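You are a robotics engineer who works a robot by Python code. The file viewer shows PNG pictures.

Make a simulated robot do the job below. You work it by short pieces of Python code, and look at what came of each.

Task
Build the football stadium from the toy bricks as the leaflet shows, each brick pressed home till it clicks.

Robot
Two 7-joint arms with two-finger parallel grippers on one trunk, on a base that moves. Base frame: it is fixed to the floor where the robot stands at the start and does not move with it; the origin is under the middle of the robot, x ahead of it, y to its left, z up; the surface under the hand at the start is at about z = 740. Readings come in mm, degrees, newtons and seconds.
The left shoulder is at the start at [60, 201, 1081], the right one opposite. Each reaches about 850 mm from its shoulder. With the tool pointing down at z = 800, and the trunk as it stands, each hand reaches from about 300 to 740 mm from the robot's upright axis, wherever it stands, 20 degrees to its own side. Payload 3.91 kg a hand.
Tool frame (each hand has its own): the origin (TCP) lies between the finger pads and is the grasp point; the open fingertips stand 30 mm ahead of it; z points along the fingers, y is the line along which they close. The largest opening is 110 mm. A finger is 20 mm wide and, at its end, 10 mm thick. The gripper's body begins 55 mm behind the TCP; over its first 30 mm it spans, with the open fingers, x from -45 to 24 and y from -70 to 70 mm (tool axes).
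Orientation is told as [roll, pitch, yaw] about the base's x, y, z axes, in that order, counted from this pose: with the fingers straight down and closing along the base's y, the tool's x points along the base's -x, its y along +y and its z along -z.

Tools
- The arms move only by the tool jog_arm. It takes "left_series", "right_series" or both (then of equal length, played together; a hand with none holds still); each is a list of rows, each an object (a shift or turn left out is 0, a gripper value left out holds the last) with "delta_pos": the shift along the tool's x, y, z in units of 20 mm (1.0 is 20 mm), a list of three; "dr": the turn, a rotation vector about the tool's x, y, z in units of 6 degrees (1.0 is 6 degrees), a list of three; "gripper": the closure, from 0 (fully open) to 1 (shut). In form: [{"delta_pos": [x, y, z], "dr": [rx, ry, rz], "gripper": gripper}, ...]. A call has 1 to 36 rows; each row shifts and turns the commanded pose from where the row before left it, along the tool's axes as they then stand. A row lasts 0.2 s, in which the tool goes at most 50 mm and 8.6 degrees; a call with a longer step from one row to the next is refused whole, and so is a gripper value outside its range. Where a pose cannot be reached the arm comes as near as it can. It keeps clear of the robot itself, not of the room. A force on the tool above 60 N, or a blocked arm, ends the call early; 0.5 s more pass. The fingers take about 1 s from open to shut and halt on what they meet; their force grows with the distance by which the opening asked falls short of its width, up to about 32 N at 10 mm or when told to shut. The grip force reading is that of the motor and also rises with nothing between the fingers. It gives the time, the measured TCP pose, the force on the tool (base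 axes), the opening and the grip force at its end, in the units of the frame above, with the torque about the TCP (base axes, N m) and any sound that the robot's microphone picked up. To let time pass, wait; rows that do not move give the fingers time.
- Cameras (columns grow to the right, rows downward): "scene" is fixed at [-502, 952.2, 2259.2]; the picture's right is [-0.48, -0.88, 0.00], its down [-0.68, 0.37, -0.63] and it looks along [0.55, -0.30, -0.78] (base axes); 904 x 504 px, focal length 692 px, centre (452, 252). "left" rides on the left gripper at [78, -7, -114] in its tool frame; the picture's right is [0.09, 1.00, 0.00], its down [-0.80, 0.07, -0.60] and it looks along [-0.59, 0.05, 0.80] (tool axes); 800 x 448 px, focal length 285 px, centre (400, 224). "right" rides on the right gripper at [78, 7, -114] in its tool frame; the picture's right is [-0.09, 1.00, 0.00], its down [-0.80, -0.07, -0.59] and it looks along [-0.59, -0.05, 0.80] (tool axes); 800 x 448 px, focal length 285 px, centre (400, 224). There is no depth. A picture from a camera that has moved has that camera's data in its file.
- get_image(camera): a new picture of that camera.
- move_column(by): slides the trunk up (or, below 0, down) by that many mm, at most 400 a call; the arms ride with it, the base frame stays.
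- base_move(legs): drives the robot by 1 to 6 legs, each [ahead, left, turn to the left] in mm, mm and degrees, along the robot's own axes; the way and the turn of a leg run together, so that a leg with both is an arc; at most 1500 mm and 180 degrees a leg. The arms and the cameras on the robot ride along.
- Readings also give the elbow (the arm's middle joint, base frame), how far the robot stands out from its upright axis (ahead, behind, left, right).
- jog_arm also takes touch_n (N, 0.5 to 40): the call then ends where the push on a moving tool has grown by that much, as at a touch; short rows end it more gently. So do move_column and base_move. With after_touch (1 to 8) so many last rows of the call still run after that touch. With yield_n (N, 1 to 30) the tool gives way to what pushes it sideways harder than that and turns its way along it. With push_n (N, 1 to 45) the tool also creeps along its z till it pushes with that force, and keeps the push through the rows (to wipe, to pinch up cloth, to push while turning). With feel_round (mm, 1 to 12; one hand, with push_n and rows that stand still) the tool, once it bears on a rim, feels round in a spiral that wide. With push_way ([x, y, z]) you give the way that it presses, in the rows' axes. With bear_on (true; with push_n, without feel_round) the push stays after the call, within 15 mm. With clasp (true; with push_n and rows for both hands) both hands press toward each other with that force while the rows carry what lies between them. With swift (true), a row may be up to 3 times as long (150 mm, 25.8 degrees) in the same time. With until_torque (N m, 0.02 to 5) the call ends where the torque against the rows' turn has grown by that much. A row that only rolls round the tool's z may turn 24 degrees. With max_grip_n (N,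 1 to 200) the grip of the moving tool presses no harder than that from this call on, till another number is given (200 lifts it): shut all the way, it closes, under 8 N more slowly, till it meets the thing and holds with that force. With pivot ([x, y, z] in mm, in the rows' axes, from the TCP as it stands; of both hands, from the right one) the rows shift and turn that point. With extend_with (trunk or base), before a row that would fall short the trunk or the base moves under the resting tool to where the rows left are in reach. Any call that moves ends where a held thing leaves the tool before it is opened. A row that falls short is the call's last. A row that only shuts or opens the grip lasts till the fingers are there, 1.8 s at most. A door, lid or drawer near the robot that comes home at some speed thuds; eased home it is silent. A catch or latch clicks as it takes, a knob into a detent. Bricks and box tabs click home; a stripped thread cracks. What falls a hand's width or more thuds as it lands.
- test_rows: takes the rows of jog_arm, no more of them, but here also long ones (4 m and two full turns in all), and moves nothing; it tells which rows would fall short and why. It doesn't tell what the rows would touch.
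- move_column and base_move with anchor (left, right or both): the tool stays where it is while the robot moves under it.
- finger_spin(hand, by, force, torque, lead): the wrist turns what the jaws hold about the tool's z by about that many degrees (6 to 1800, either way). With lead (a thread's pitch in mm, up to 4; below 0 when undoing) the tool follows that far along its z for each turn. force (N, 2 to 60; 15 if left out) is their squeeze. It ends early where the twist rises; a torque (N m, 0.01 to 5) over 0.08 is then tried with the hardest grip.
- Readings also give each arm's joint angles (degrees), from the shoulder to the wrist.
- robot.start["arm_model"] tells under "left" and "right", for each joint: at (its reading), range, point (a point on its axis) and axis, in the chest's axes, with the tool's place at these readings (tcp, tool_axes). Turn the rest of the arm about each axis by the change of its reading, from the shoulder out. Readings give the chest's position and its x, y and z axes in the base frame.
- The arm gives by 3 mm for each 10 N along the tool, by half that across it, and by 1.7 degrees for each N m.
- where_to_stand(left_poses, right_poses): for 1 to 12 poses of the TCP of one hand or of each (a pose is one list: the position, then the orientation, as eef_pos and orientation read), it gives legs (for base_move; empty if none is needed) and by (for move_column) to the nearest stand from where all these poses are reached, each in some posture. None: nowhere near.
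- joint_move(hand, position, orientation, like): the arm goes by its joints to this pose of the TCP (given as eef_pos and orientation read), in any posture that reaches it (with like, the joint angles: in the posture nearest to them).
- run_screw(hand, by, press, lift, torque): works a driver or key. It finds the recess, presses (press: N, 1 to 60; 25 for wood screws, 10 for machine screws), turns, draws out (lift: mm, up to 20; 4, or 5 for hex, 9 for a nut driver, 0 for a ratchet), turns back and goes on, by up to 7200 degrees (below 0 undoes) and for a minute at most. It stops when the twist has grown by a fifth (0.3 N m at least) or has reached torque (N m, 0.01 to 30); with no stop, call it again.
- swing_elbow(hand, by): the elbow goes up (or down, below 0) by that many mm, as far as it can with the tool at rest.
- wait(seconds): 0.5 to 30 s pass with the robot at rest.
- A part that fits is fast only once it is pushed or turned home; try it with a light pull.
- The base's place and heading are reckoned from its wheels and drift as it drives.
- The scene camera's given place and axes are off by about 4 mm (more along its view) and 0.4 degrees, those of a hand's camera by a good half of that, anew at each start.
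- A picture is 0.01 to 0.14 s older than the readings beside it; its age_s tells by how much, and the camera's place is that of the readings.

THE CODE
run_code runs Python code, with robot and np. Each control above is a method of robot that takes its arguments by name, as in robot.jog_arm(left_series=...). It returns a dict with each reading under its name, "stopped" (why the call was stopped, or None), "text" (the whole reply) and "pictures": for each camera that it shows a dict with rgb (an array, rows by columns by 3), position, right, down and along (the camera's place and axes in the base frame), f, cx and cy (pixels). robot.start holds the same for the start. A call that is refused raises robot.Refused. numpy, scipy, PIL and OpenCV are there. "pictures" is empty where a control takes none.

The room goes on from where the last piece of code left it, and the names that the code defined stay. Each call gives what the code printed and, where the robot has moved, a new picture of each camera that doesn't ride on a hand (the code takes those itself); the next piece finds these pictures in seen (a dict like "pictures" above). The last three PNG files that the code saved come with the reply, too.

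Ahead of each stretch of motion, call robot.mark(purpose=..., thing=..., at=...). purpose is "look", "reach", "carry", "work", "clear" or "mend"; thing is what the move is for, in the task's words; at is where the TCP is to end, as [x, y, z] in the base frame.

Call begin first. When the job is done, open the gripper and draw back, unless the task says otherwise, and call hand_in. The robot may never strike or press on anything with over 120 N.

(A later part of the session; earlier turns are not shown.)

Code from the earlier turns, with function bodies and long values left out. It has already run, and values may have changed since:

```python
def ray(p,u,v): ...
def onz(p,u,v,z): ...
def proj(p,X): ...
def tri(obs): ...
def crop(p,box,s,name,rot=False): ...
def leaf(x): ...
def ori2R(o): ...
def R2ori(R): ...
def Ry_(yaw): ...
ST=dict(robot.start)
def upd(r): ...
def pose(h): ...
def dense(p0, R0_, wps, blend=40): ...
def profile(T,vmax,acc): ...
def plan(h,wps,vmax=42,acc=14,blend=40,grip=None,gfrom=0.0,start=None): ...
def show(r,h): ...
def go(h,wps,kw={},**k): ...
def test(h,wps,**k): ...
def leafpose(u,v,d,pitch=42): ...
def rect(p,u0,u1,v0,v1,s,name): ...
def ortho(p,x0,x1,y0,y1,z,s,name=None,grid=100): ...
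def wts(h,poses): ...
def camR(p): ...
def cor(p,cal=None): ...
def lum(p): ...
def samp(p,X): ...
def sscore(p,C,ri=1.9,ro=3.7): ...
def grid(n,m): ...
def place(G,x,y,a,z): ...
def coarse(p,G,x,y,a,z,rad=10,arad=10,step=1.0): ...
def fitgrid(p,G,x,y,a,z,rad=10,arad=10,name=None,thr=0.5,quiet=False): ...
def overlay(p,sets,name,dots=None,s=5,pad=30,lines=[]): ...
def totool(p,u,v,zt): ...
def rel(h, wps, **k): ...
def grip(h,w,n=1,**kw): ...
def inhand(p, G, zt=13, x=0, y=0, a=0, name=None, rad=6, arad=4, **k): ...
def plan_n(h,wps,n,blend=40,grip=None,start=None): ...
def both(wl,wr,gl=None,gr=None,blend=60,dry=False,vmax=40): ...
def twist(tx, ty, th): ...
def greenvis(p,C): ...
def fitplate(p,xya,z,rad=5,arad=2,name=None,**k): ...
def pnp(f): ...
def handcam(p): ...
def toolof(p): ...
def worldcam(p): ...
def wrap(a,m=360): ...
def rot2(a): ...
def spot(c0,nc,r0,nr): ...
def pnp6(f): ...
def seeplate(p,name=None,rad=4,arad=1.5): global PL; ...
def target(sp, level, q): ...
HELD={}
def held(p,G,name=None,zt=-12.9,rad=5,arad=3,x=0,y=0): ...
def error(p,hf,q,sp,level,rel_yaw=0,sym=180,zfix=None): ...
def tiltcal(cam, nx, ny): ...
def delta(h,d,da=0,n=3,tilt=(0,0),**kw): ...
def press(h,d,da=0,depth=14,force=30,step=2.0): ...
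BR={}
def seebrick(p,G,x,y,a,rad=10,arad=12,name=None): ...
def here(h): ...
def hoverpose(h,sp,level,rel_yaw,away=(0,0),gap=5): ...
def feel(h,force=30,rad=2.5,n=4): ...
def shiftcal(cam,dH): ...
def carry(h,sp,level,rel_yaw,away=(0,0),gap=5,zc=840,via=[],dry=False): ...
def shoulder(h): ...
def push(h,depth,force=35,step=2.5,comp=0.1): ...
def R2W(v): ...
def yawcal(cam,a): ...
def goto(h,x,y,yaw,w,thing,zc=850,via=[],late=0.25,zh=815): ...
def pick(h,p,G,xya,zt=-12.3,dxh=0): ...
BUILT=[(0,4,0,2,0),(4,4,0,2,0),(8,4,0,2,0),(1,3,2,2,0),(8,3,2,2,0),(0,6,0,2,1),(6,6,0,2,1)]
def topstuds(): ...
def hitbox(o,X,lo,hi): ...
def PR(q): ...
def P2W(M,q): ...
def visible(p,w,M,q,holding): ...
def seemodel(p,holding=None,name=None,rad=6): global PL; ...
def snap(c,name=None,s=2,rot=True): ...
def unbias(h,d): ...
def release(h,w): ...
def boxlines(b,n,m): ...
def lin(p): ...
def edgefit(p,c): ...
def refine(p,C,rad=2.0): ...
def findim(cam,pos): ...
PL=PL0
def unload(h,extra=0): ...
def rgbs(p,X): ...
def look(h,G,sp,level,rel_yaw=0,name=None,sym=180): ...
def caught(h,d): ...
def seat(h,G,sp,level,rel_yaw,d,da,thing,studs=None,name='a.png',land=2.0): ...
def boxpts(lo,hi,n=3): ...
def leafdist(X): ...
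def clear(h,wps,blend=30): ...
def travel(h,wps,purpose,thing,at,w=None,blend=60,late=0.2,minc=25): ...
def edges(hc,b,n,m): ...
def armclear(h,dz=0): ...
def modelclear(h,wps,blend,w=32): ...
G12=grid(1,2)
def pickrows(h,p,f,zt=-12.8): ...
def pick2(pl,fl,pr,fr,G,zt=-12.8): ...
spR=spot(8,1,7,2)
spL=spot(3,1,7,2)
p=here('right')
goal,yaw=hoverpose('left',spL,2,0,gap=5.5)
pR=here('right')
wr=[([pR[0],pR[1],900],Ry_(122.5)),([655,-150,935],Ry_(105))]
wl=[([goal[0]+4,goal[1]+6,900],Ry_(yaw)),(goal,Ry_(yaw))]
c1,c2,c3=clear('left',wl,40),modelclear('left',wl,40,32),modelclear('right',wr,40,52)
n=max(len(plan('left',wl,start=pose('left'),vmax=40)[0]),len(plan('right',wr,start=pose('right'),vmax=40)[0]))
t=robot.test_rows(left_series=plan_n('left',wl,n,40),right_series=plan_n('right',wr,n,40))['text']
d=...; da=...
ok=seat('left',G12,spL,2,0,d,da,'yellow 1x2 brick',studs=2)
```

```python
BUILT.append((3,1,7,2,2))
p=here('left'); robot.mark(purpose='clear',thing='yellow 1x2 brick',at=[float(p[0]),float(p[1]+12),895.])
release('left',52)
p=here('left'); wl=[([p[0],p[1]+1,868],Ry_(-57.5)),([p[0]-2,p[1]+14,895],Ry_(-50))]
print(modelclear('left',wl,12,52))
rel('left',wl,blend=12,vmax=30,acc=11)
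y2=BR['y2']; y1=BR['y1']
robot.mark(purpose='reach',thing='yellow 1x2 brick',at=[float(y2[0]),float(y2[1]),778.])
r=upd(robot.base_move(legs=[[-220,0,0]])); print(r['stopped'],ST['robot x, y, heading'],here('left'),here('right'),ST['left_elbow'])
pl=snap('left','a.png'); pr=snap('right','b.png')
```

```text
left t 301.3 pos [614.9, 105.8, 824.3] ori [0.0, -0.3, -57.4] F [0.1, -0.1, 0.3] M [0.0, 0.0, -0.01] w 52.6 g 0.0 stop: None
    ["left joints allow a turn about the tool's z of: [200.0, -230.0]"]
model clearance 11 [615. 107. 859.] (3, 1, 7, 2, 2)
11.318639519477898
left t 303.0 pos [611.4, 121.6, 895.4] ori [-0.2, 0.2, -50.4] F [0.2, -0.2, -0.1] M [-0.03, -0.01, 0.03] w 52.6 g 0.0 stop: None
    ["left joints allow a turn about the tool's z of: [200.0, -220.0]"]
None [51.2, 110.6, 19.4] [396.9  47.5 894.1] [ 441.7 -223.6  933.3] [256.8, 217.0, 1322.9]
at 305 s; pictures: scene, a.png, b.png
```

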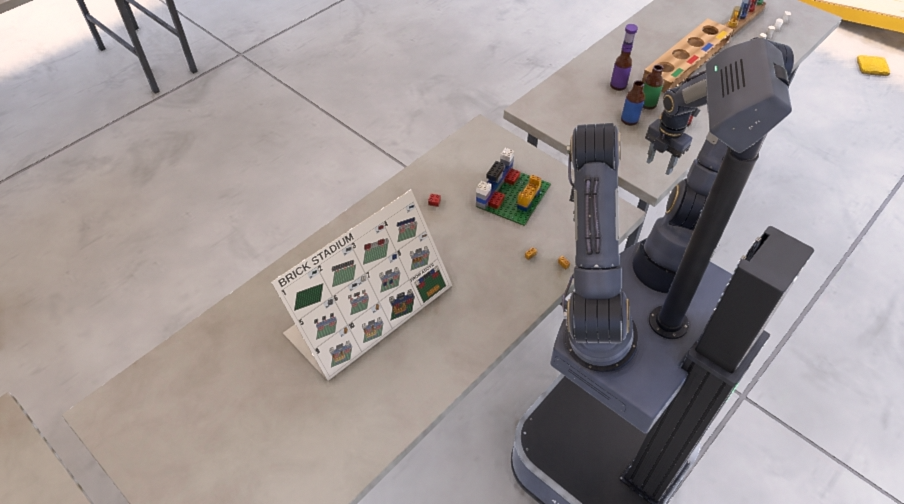

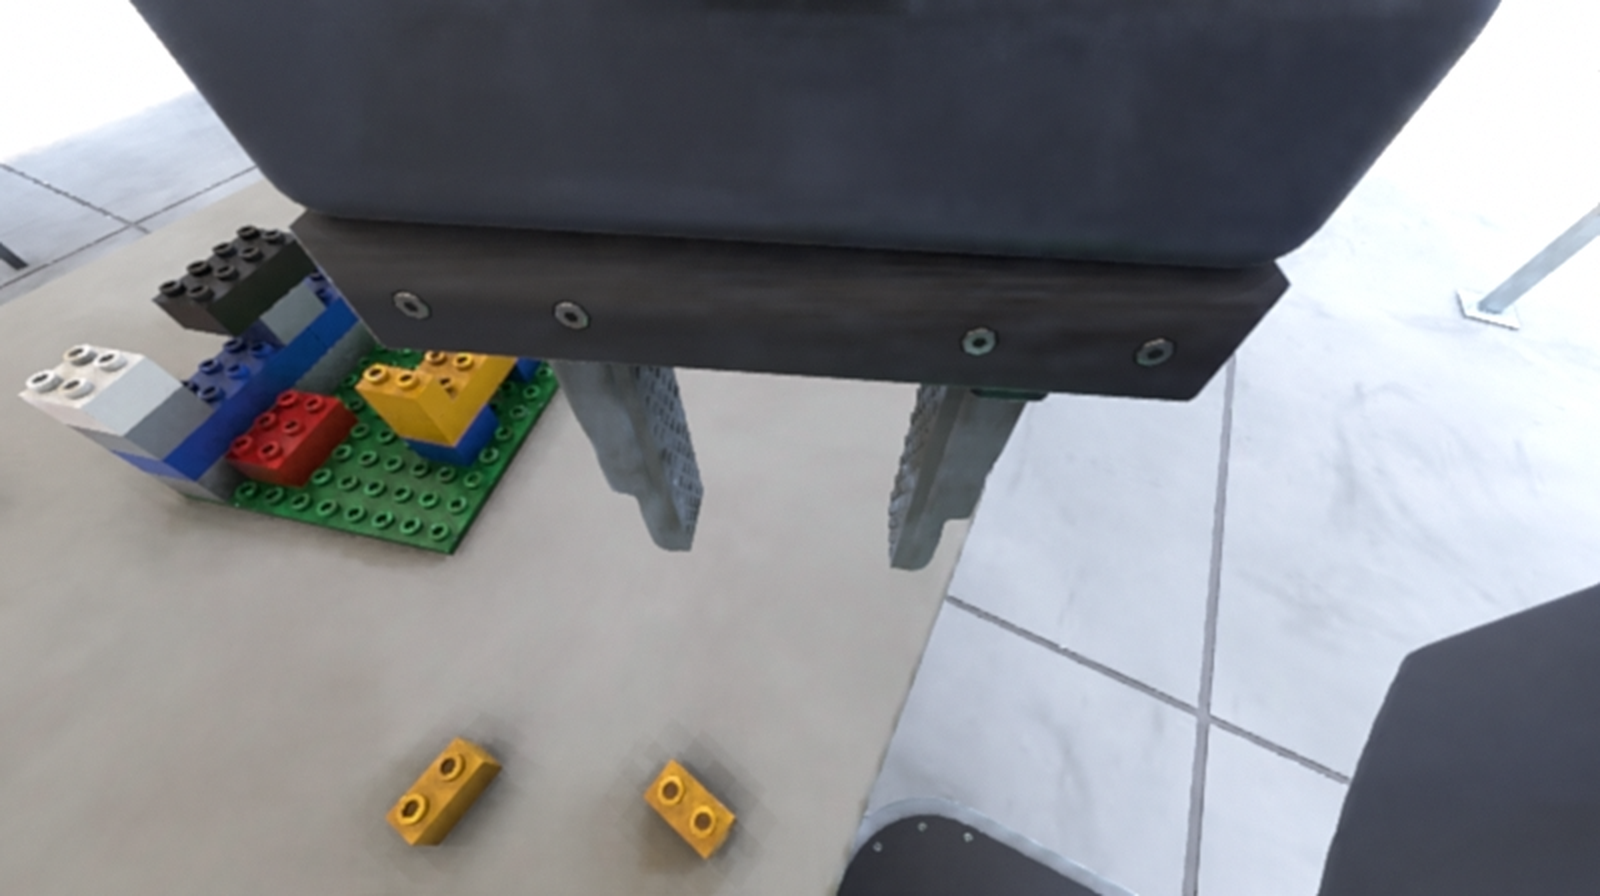

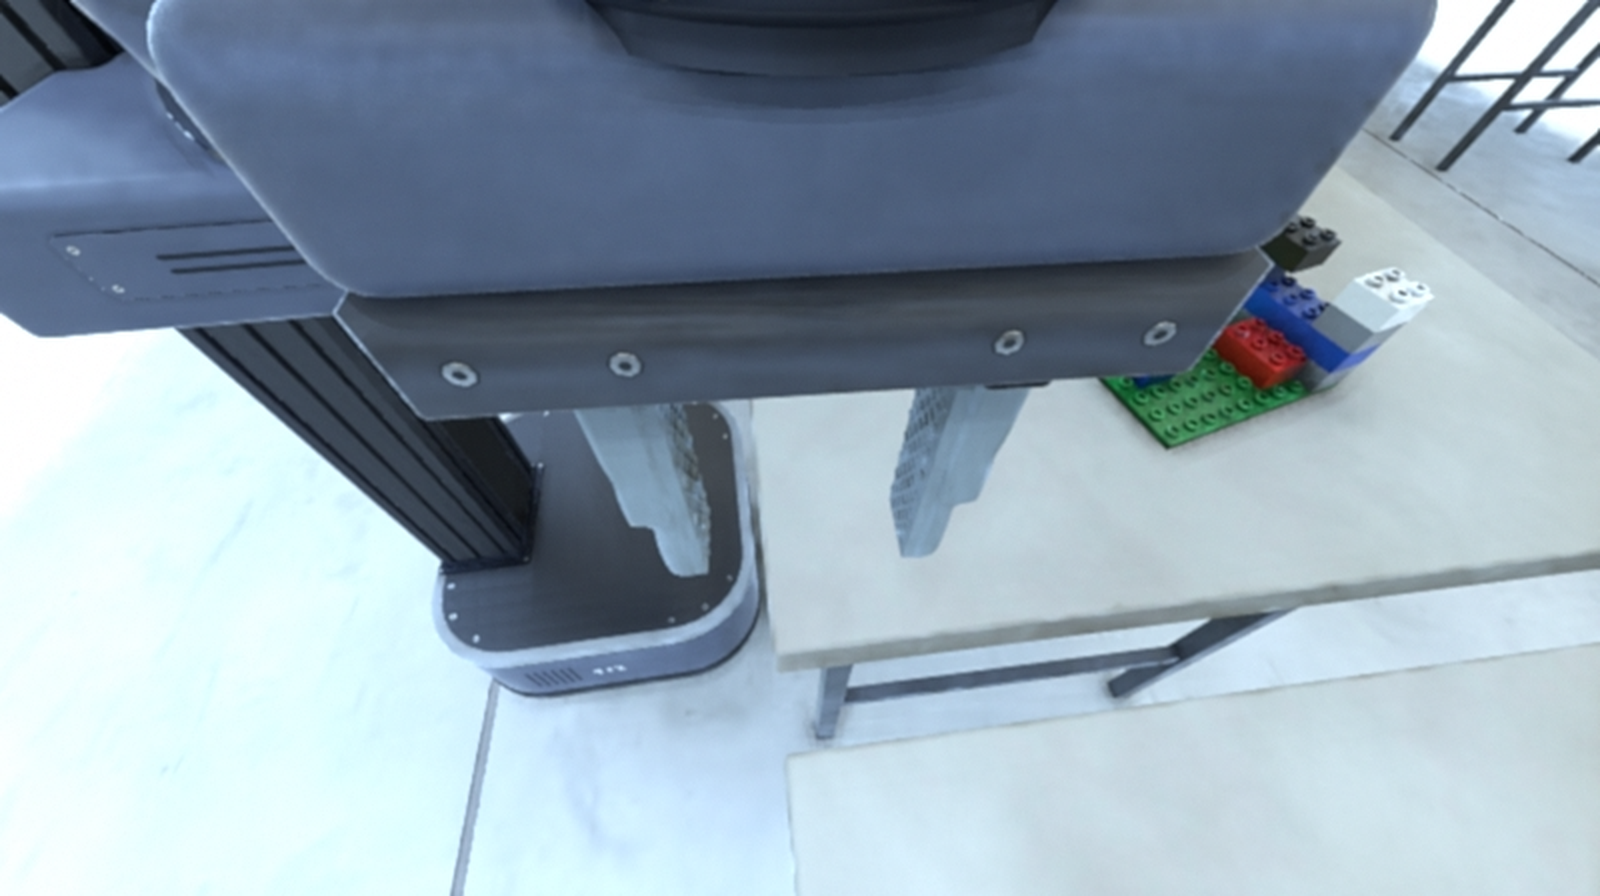

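```python
f2=seebrick(pl,G12,y2[0],y2[1],y2[2]+90,rad=14,arad=12); f1=seebrick(pl,G12,y1[0],y1[1],y1[2]+90,rad=14,arad=12)
old=PL.copy()
q,info=seemodel(pl,None,name='c.png',rad=10); print(old,PL)
a2=f2['xya']; a1=f1['xya']
TL=PL[:2]+rot2(PL[2])@spL; TR=PL[:2]+rot2(PL[2])@spR; print(TL,TR)
rows,_=plan('left',[([a2[0],a2[1],860],Ry_(a2[2])),([a2[0],a2[1],777],Ry_(a2[2])),([a2[0],a2[1],885],Ry_(a2[2])),([TL[0],TL[1],885],Ry_(PL[2])),([TL[0],TL[1],832],Ry_(PL[2]))],blend=10,vmax=45,acc=20,start=pose('left')); print(len(rows),robot.test_rows(left_series=rows[:36])['text'][:400])
print(robot.where_to_stand(right_poses=[[float(a1[0]),float(a1[1]),776,0,0,float(a1[2])],[float(TR[0]),float(TR[1]),835,0,0,float(PL[2]+180)]])['text'])
```

```text
fit [452.71 179.94  12.71] z 764.8 n 2 / 2 rms 0.01 sc 0.83 | free [452.64 179.89  12.7  764.96] 0.0
fit [381.27 116.78  98.61] z 764.8 n 2 / 2 rms 0.02 sc 0.78 | free [381.37 116.82  98.6  764.19] 0.0
model [672.61  97.2  -57.34 752.32   0.05  -0.28] n 31 / 33 rms 0.14
[675.90912792  98.10243662 -57.27117443] [672.61073518  97.19976036 -57.33815533]
[610.61376552 104.969944  ] [653.78815018  37.62031513]
24 every row is in reach
legs: [[75.0, 150.0, 0.0]]
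by: 0.0
at 305 s; pictures: scene, c.png
```

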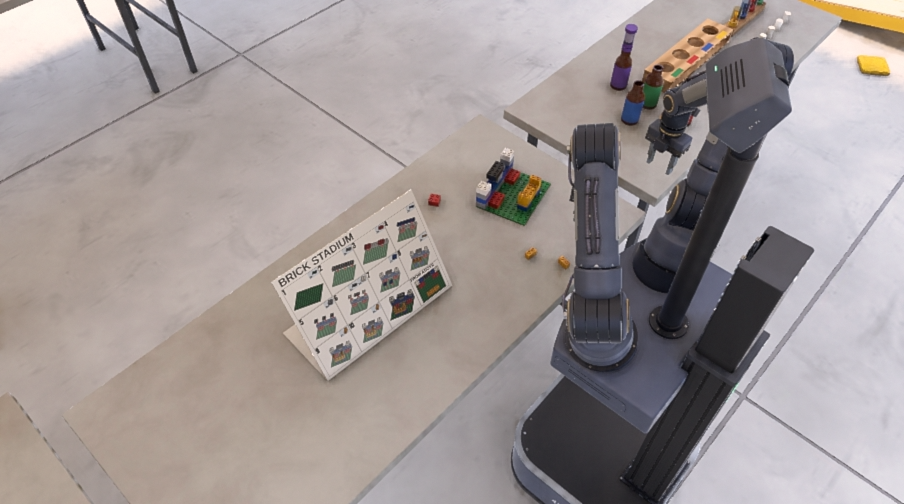

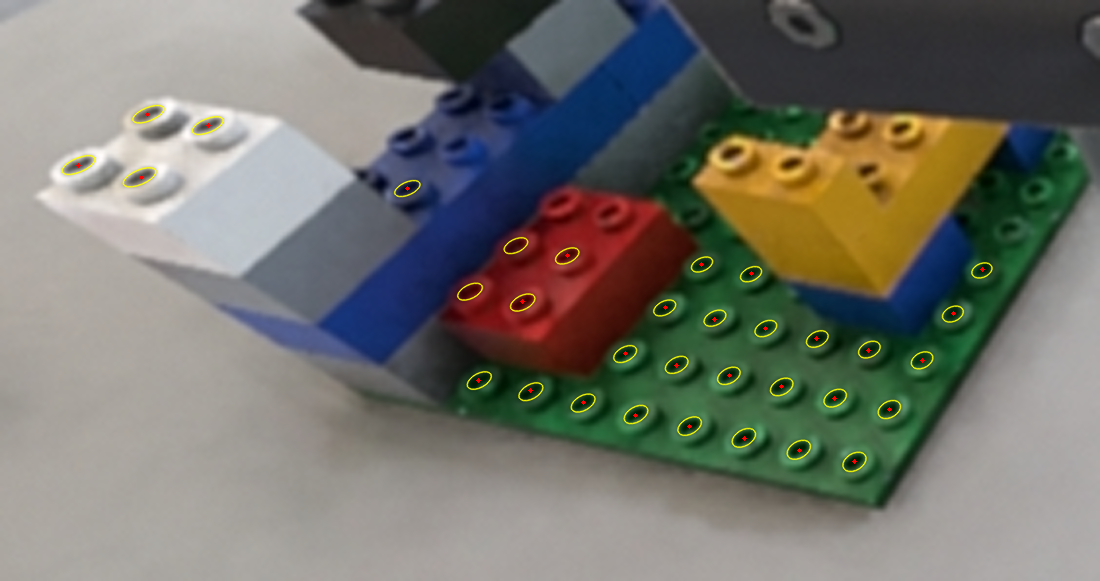

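```python
r=travel('left',[([a2[0]-2,a2[1]-5,855],Ry_(a2[2])),([a2[0],a2[1],815],Ry_(a2[2]))],'reach','yellow 1x2 brick',[a2[0],a2[1],778],w=52,blend=35)
if r is not None:
    pl=snap('left'); f=seebrick(pl,G12,*a2,rad=4,arad=4)
    if f['n']==2 and f['sc']>0.6 and np.hypot(*(f['xya'][:2]-a2[:2]))<4:
        r=upd(robot.jog_arm(left_series=pickrows('left',pl,f)+[{'gripper':1.0}])); show(r,'left')
        zz=[]
        for k in range(3):
            q=snap('left'); ze=f['z']-toolof(q)[0][2]; zz.append(held(q,G12,zt=ze)['free'][3])
        print('expected',round(ze,2),np.round(zz,2)); crop(q,(300,120,500,260),4,'a.png',True)
```

```text
leaflet clearance 170.0 at [453. 180. 815.]
left t 307.8 pos [452.2, 179.6, 817.2] ori [-0.1, 0.1, 12.4] F [-0.1, 0.2, -0.3] M [-0.02, 0.02, -0.02] w 52.6 g 0.0 stop: None
    ["left joints allow a turn about the tool's z of: [250.0, -190.0]"]
elbow [293.9, 236.6, 1286.0]
fit [454.11 179.37  12.41] z 764.8 n 2 / 2 rms 0.05 sc 0.79 | free [453.72 179.25  12.4  765.66] 0.0
left t 310.0 pos [453.1, 180.9, 777.7] ori [0.3, 0.0, 12.3] F [-0.7, -0.1, 1.4] M [-0.03, 0.0, 0.0] w 30.4 g 31.6 stop: None
    ["left joints allow a turn about the tool's z of: [250.0, -190.0]"]
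held [ 0.77  0.02 -0.31] n 2 rms 0.05 | free [  1.17   0.06  -0.3  -12.96] | tilt 
held [ 0.77  0.01 -0.32] n 2 rms 0.05 | free [  1.16   0.05  -0.31 -12.96] | tilt 
held [ 0.77  0.01 -0.32] n 2 rms 0.05 | free [  1.17   0.05  -0.31 -12.96] | tilt 
expected -12.33 [-12.96 -12.96 -12.96]
at 310 s; pictures: scene, a.png
```

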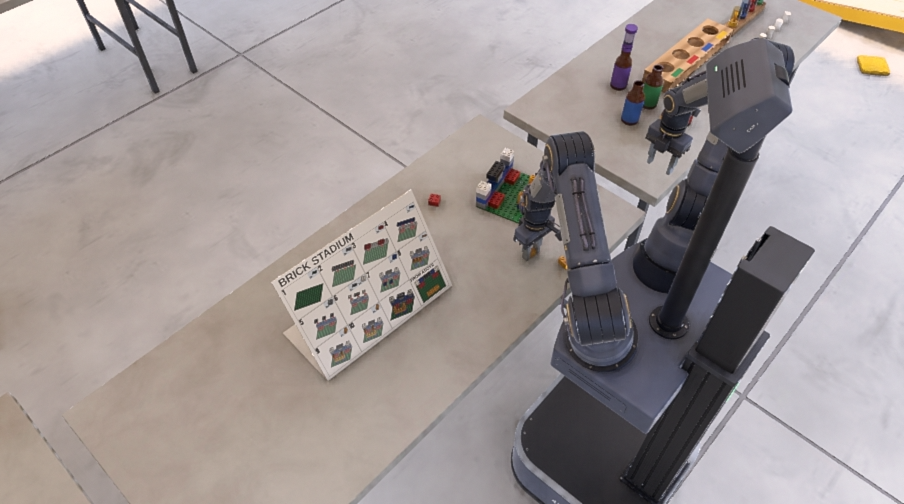

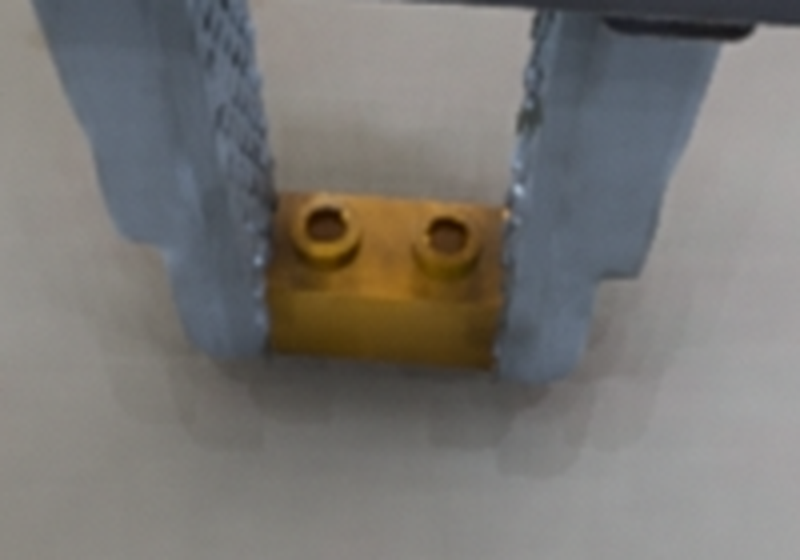

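```python
held(q,G12,zt=-12.75,x=1); HELD['left']['zfix']=-12.75
goal,yaw=hoverpose('left',spL,3,0,gap=5); p=here('left'); print(goal,yaw)
wl=[([p[0]+5,p[1]-2,860],Ry_(0)),([goal[0]-3,goal[1]+2,888],Ry_(yaw)),(goal,Ry_(yaw))]
if modelclear('left',wl,35,32)>8:
    r=travel('left',wl,'carry','yellow 1x2 brick',goal,blend=35)
    if r is not None: d,da=look('left',G12,spL,3,0,name='a.png')
```

```text
held [ 1.04  0.04 -0.32] n 2 rms 0.02 | free [  1.17   0.05  -0.31 -12.96] | tilt 
[610.01787866 105.81876511 851.35      ] -57.020674765701514
model clearance 25 [608. 107. 873.] (3, 1, 7, 2, 2)
leaflet clearance 162.0 at [453. 181. 778.]
left t 313.3 pos [612.3, 107.3, 850.5] ori [0.0, -0.4, -56.5] F [0.5, -0.4, 0.5] M [0.0, 0.0, 0.01] w 30.4 g 32.0 stop: None
    ["left joints allow a turn about the tool's z of: [150.0, -220.0]"]
elbow [355.2, 239.1, 1178.5]
held [ 1.14  0.16 -0.18] n 2 rms 0.02 | free [  1.02   0.15  -0.19 -12.76] | tilt 
   z studs -12.76 z edges -17.23 [(-1.3, 0.0), (0.55, 0.0), (0.3, 0.0)] False
model [674.57  98.02 -57.34 751.61  -0.07  -0.02] n 39 / 42 rms 0.1
to go [-0.8   0.14 -4.55] turn -0.68 | tool [612.5 106.7 850.2] [ -0.    -0.43 -56.47] plate normal in hand [0.36 0.02]
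at 313 s; pictures: scene, a.png
```

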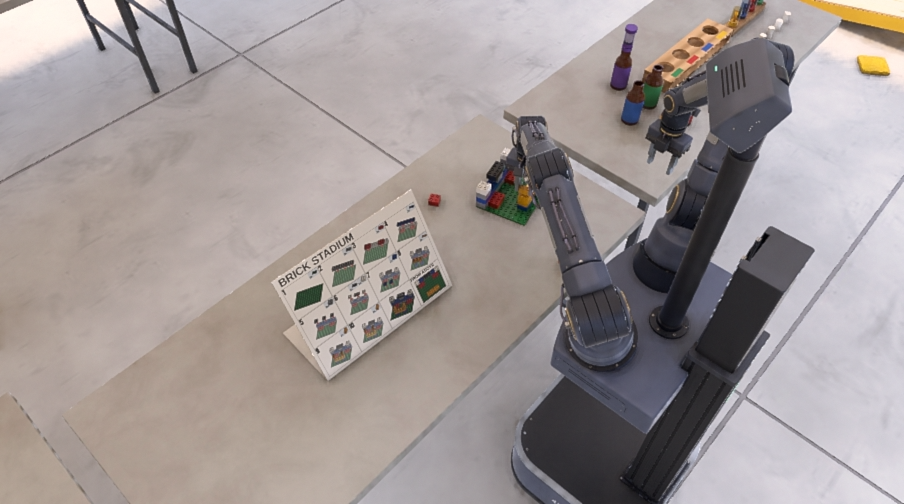

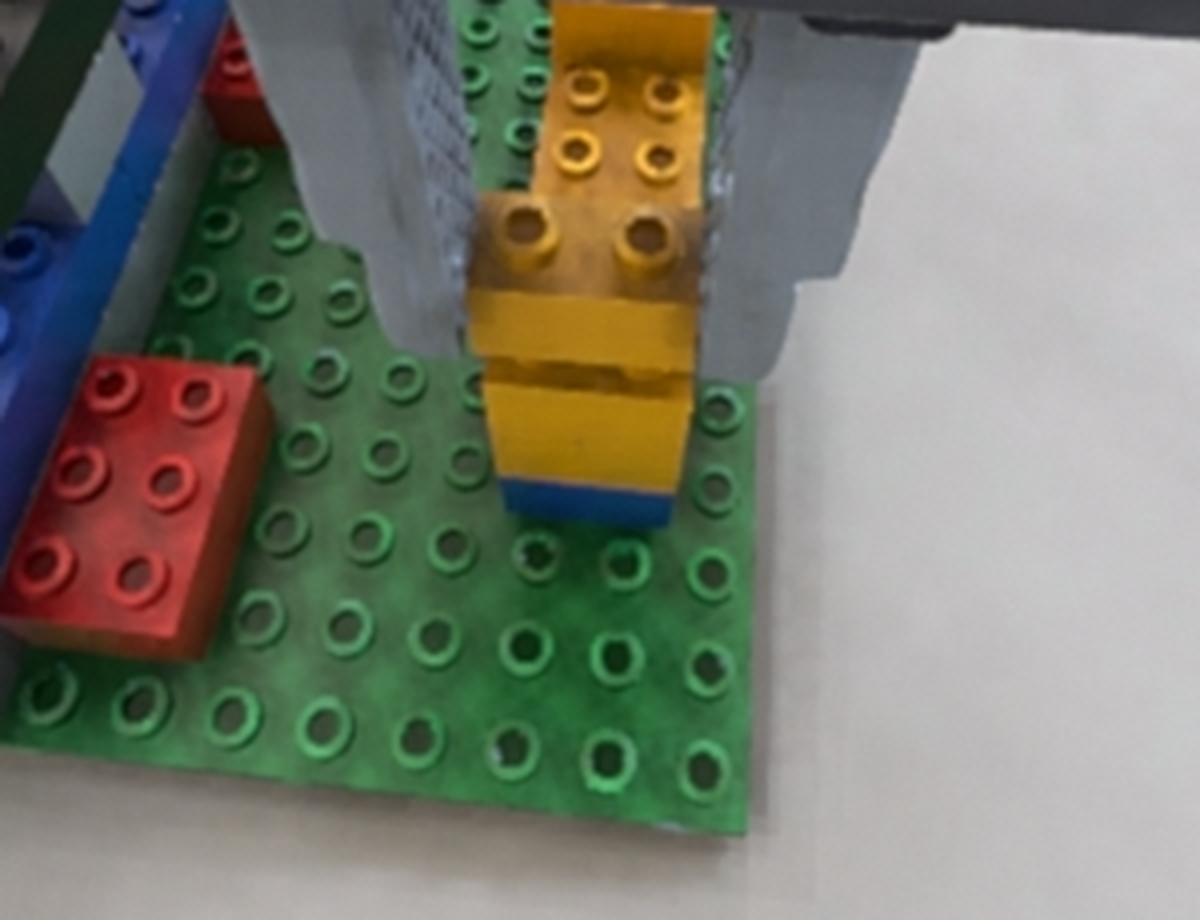

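```python
ok=seat('left',G12,spL,3,0,d,da,'yellow 1x2 brick',studs=2); print(ok)
```

```text
left t 314.0 pos [611.3, 107.1, 845.1] ori [0.0, -0.4, -56.5] F [0.5, -0.3, 0.4] M [-0.01, -0.05, -0.03] w 30.4 g 32.0 stop: None
    ["left joints allow a turn about the tool's z of: [150.0, -220.0]"]
held [ 1.01  0.11 -0.18] n 2 rms 0.04 | free [  1.27   0.13  -0.17 -13.16] | tilt 
   z studs -13.16 z edges -7.81 [(-0.1, 0.0), (0.5, 0.0), (-1.25, 0.0)] False
model [673.28  97.88 -57.43 751.77  -0.02  -0.02] n 38 / 38 rms 0.12
to go [-0.16  0.32  1.46] turn -0.74 | tool [610.7 106.4 844.3] [ -0.03  -0.37 -56.51] plate normal in hand [ 0.35 -0.03]
left t 314.9 pos [610.7, 107.6, 840.5] ori [0.2, -0.5, -56.7] F [-0.8, 0.1, 6.2] M [0.01, 0.01, -0.02] w 30.4 g 32.4 stop: None
    ["left joints allow a turn about the tool's z of: [150.0, -220.0]", 'heard: click']
held [ 1.01  0.12 -0.14] n 2 rms 0.02 | free [  1.19   0.14  -0.14 -13.04] | tilt 
   z studs -13.04 z edges -10.0 [(0.25, 0.0), (0.5, 0.0), (-0.25, 0.0)] False
model [674.01  98.68 -57.48 751.49   0.1   -0.05] n 36 / 38 rms 0.1
to go [-0.18  0.27  5.09] turn -0.7 | tool [611.3 107.2 840.4] [  0.14  -0.46 -56.64] plate normal in hand [0.51 0.05]
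CLICK [-0.18  0.27  5.09]
True
at 315 s; pictures: scene, a.png
```

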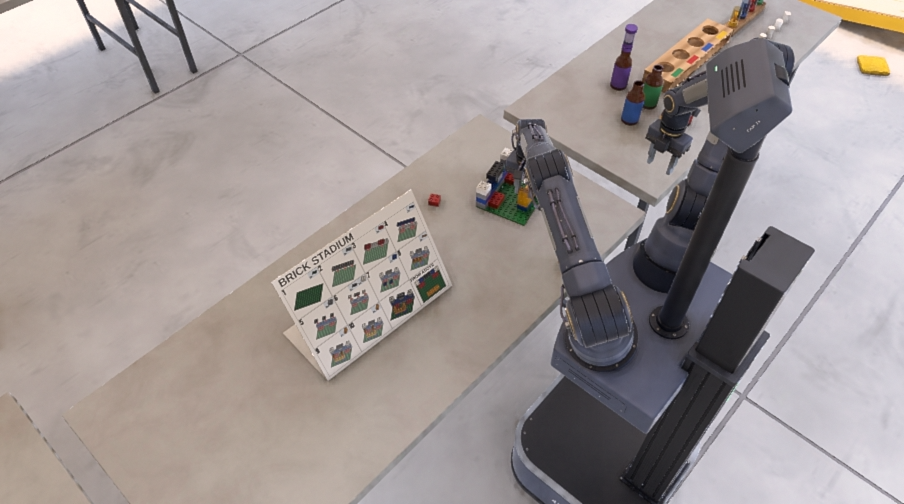

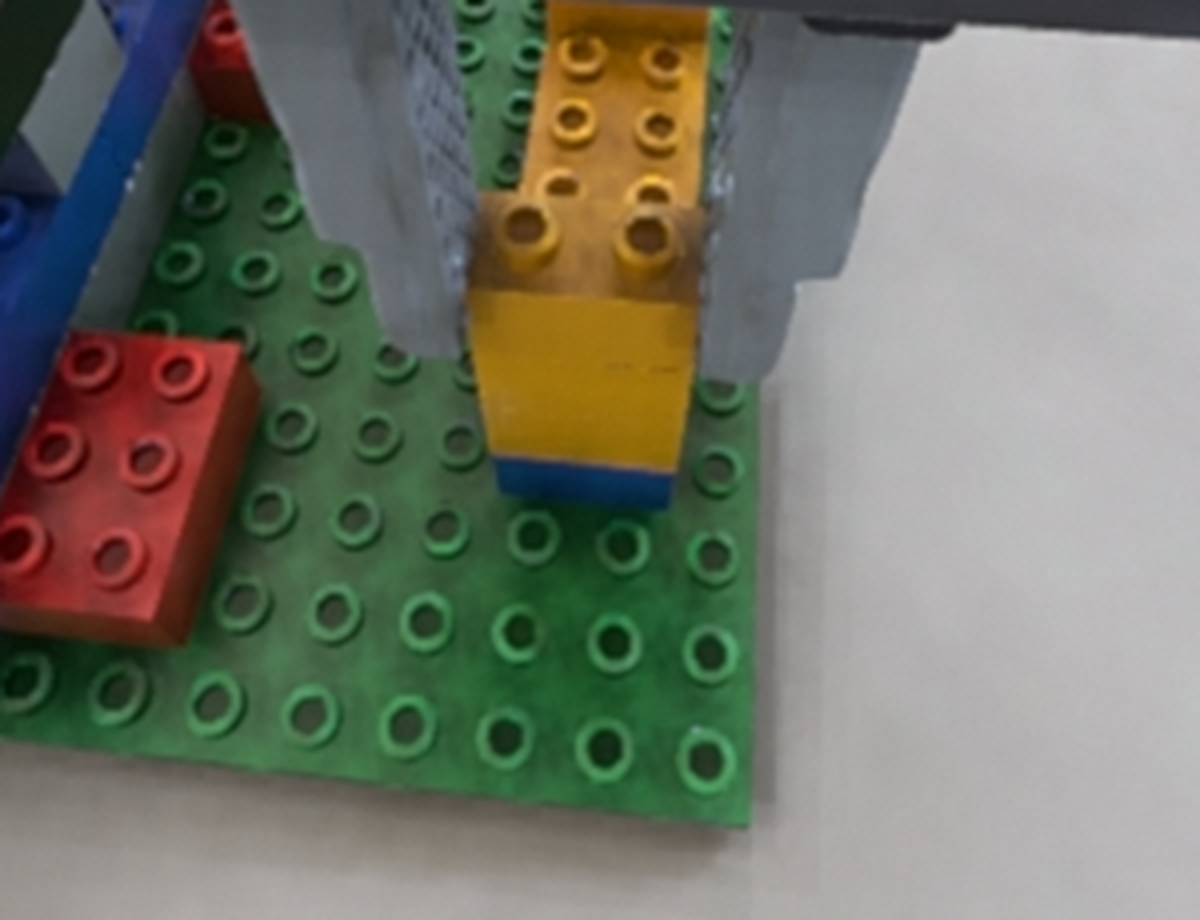

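```python
BUILT.append((3,1,7,2,3))
p=here('left'); robot.mark(purpose='clear',thing='yellow 1x2 brick',at=[530.,290.,945.])
release('left',52)
p=here('left')
wl=[([p[0],p[1]+1,920],Ry_(-56.5)),([530,290,945],Ry_(20))]
wr=[([a1[0]+6,a1[1]-20,880],Ry_(a1[2])),([a1[0],a1[1],815],Ry_(a1[2]))]
c1,c2=clear('left',wl,40),modelclear('left',wl,40,52)
n=max(len(plan('left',wl,start=pose('left'),vmax=40)[0]),len(plan('right',wr,start=pose('right'),vmax=40)[0]))
A=plan_n('left',wl,n,40); B=plan_n('right',wr,n,40)
t=robot.test_rows(left_series=A+[{}],right_series=B+[{'delta_pos':[0,0,2.0]}])['text']; print(t)
if 'every row is in reach' in t and c1>30 and c2>6:
    robot.mark(purpose='reach',thing='yellow 1x2 brick',at=[float(a1[0]),float(a1[1]),776.])
    both(wl,wr,blend=40); armclear('left')
    pl=snap('left','b.png'); pr=snap('right','a.png'); f=seebrick(pr,G12,*a1,rad=6,arad=5)
```

```text
left t 315.8 pos [611.1, 107.6, 840.6] ori [0.2, -0.4, -56.7] F [-0.2, 0.0, -0.2] M [-0.02, 0.02, -0.01] w 52.3 g 0.1 stop: None
    ["left joints allow a turn about the tool's z of: [150.0, -220.0]"]
leaflet clearance 83.0 at [530. 290. 945.]
model clearance 8 [611. 108. 876.] (3, 1, 7, 2, 3)
every row is in reach
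left t 320.0 pos [532.2, 291.2, 945.4] ori [-0.2, 0.3, 20.0] F [0.8, 0.3, -0.5] M [-0.07, 0.01, -0.03] w 52.3 g 0.0 stop: None
    ["left joints allow a turn about the tool's z of: [230.0, -180.0]", "right joints allow a turn about the tool's z of: [300.0, -180.0]"]
right t 320.0 pos [380.9, 116.9, 813.6] ori [0.2, 0.0, 98.6] F [-0.1, 0.5, 0.5] M [0.02, 0.0, -0.02] w 52.6 g 0.1 stop: None
    ["left joints allow a turn about the tool's z of: [230.0, -180.0]", "right joints allow a turn about the tool's z of: [300.0, -180.0]"]
forearm axis to leaflet 223.0 upper arm 476.0
fit [383.75 117.16  98.14] z 763.2 n 2 / 2 rms 0.01 sc 0.74 | free [383.75 117.23  98.14 763.05] 0.0
at 320 s; pictures: scene, b.png, a.png
```

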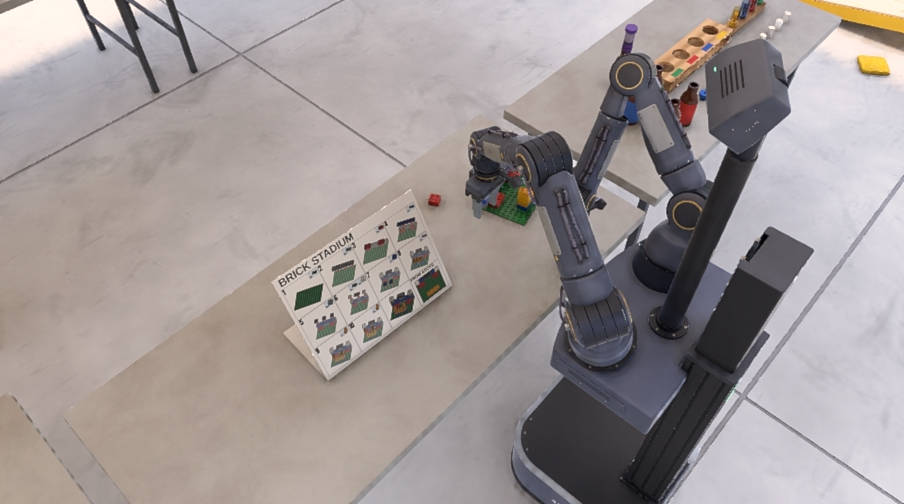

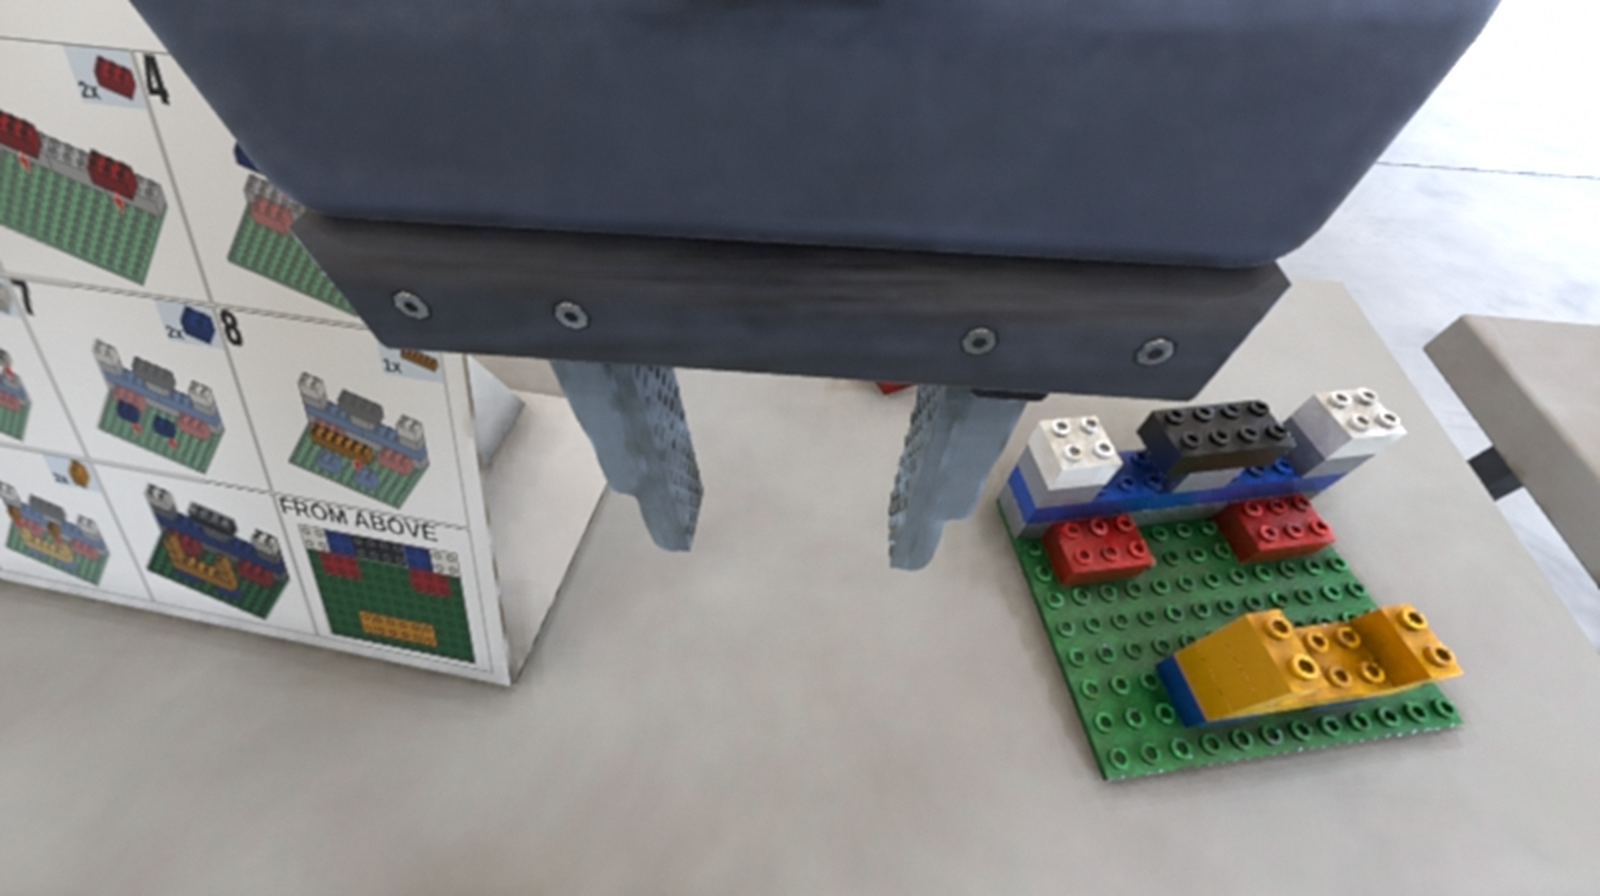

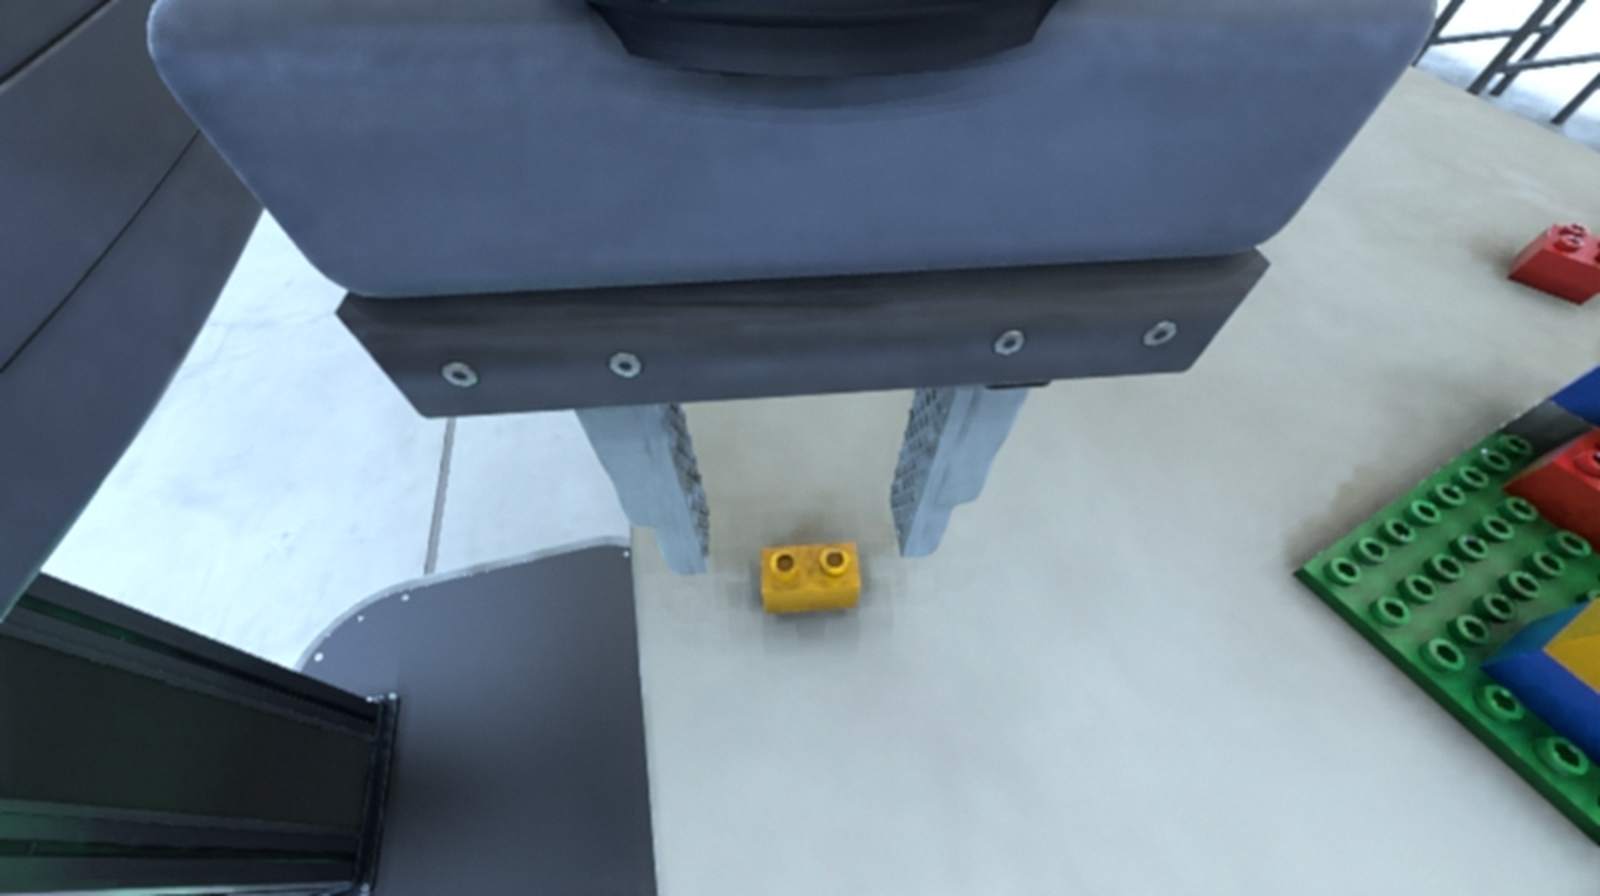

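```python
r=upd(robot.jog_arm(right_series=pickrows('right',pr,f)+[{'gripper':1.0}])); show(r,'right')
zz=[]
for k in range(3):
    q=snap('right'); ze=f['z']-toolof(q)[0][2]; zz.append(held(q,G12,zt=ze)['free'][3])
z=0.6*np.mean(zz)+0.4*ze; print('expected',round(ze,2),np.round(zz,2),z); crop(q,(300,120,500,260),4,'b.png',True)
hf=held(q,G12,zt=z); HELD['right']['zfix']=z
if 28<ST['right_width']<33 and abs(hf['xya'][0])<3 and hf['n']==2:
    goal,yaw=hoverpose('right',spR,3,180,gap=5); p=here('right'); print(goal,yaw)
    wr=[([p[0]+12,p[1]-6,865],Ry_(102)),([goal[0]-4,goal[1]-2,892],Ry_(yaw)),(goal,Ry_(yaw))]
    if modelclear('right',wr,35,32)>12:
        r=travel('right',wr,'carry','yellow 1x2 brick',goal,blend=35)
        if r is not None: d,da=look('right',G12,spR,3,180,name='a.png')
```

```text
right t 322.6 pos [382.4, 116.3, 776.9] ori [-0.1, -0.1, 98.2] F [0.2, 0.4, 0.9] M [0.0, 0.03, -0.01] w 30.2 g 32.1 stop: None
    ["right joints allow a turn about the tool's z of: [150.0, -190.0]"]
held [ 0.14 -0.03 -0.46] n 2 rms 0.06 | free [  0.56  -0.07  -0.47 -13.95] | tilt 
held [ 0.15 -0.03 -0.45] n 2 rms 0.04 | free [  0.46  -0.06  -0.46 -13.77] | tilt 
held [ 0.15 -0.02 -0.45] n 2 rms 0.05 | free [  0.49  -0.05  -0.46 -13.82] | tilt 
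expected -13.25 [-13.95 -13.77 -13.82] -13.609763158429196
held [ 0.36 -0.04 -0.45] n 2 rms 0.02 | free [  0.49  -0.05  -0.46 -13.82] | tilt 
[655.19777734  38.82374537 850.20976316] 122.97275768614865
model clearance 25 [590.  54. 886.] (3, 1, 7, 2, 3)
leaflet clearance 253.0 at [382. 116. 777.]
right t 325.8 pos [657.7, 40.7, 852.8] ori [0.1, -0.1, 122.7] F [0.2, 0.0, 0.4] M [-0.01, 0.0, 0.01] w 30.2 g 31.9 stop: None
    ["right joints allow a turn about the tool's z of: [320.0, -100.0]"]
elbow [467.4, -145.7, 1224.5]
held [ 0.48 -0.03 -0.28] n 2 rms 0.03 | free [  0.7   -0.05  -0.28 -14.19] | tilt 
   z studs -14.19 z edges -13.3 [(-0.05, 38.0), (0.45, 63.0), (0.05, 104.0)] False
model [675.15  96.44 -57.37 750.68   0.03  -0.04] n 39 / 41 rms 0.1
to go [-1.01 -3.87 -7.23] turn 0.25 | tool [657.6  40.4 852.8] [  0.21  -0.08 122.66] plate normal in hand [0.07 0.26]
at 326 s; pictures: scene, b.png, a.png
```

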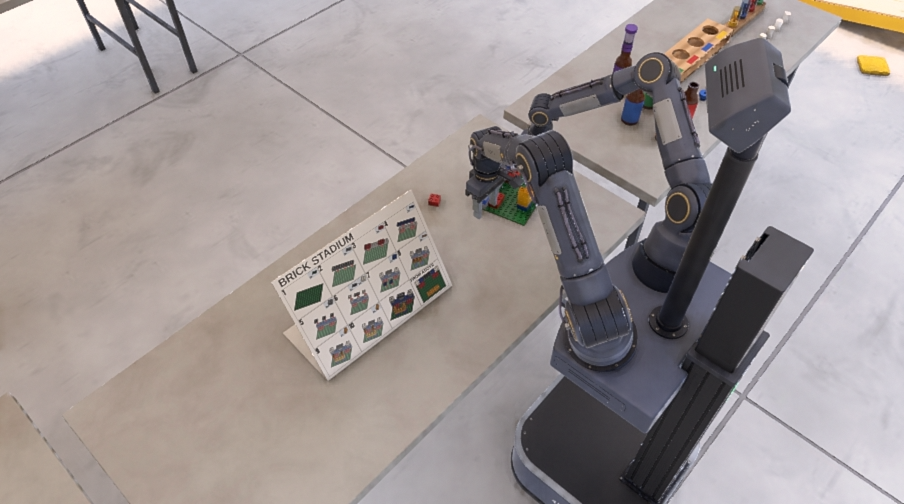

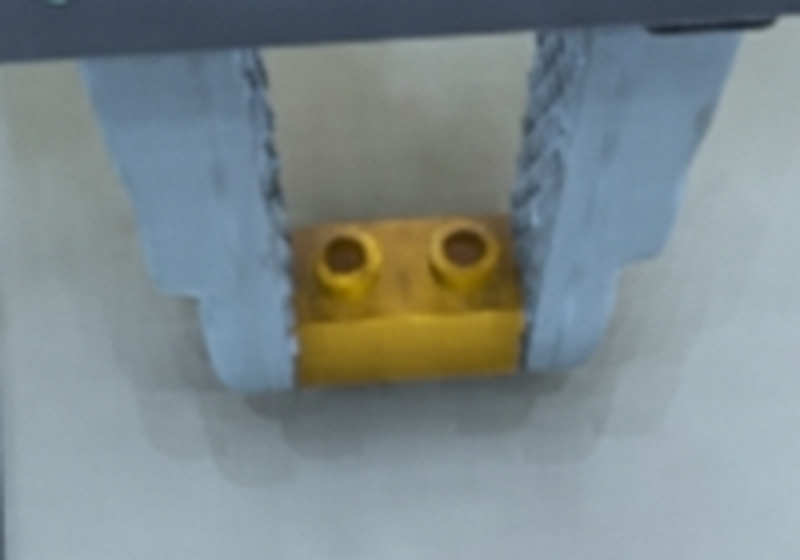

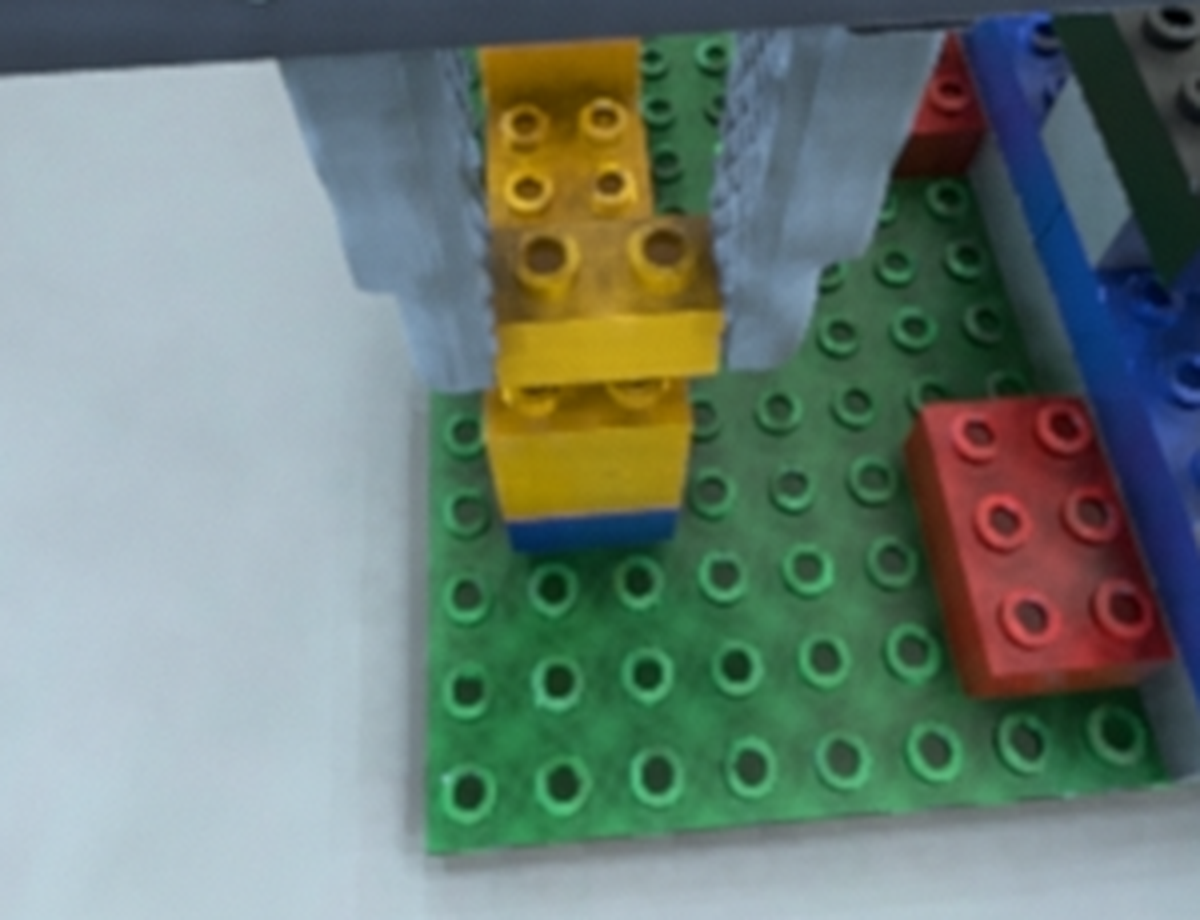

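```python
ok=seat('right',G12,spR,3,180,d,da,'yellow 1x2 brick',studs=2); print(ok)
```

```text
right t 326.7 pos [656.6, 36.6, 845.2] ori [0.1, -0.1, 122.7] F [0.8, -0.4, 0.3] M [0.01, 0.01, -0.02] w 30.2 g 32.0 stop: None
    ["right joints allow a turn about the tool's z of: [320.0, -100.0]"]
held [ 0.35 -0.   -0.29] n 2 rms 0.05 | free [  0.73  -0.04  -0.3  -14.25] | tilt 
   z studs -14.25 z edges -17.64 [(-1.25, 11.0), (0.45, 58.0), (0.05, 97.0)] False
model [674.93  96.2  -57.34 750.12   0.01  -0.07] n 38 / 40 rms 0.11
to go [ 0.05 -1.06 -0.08] turn 0.29 | tool [656.3  37.4 845.1] [  0.17  -0.08 122.66] plate normal in hand [0.1  0.24]
right t 327.6 pos [656.0, 36.9, 845.1] ori [0.0, -0.1, 122.7] F [0.4, 0.8, 0.8] M [0.06, -0.03, 0.02] w 30.2 g 32.0 stop: None
    ["right joints allow a turn about the tool's z of: [320.0, -100.0]"]
held [ 0.35 -0.01 -0.19] n 2 rms 0.05 | free [  0.71  -0.04  -0.2  -14.22] | tilt 
   z studs -14.22 z edges -17.79 [(-1.3, 12.0), (0.5, 62.0), (0.05, 106.0)] False
model [674.89  97.05 -57.37 750.83   0.03  -0.06] n 40 / 40 rms 0.11
to go [ 0.34 -0.13  1.4 ] turn 0.18 | tool [655.9  37.3 844.3] [  0.04  -0.08 122.65] plate normal in hand [0.09 0.11]
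right t 328.6 pos [655.9, 37.2, 840.7] ori [-0.2, -0.1, 123.0] F [1.8, -0.2, 11.8] M [0.01, 0.02, 0.0] w 30.2 g 32.3 stop: None
    ["right joints allow a turn about the tool's z of: [320.0, -100.0]", 'heard: click']
held [ 0.36 -0.01 -0.22] n 2 rms 0.07 | free [  0.85  -0.06  -0.23 -14.43] | tilt 
   z studs -14.43 z edges -14.61 [(0.0, 27.0), (0.45, 62.0), (0.4, 4.0)] False
model [674.78  96.8  -57.41 750.8   -0.01   0.01] n 36 / 38 rms 0.08
to go [ 0.39 -0.15  4.92] turn -0.18 | tool [655.6  37.  840.8] [ -0.18  -0.11 122.99] plate normal in hand [ 0.12 -0.19]
CLICK [ 0.39 -0.15  4.92]
True
at 329 s; pictures: scene, a.png
```

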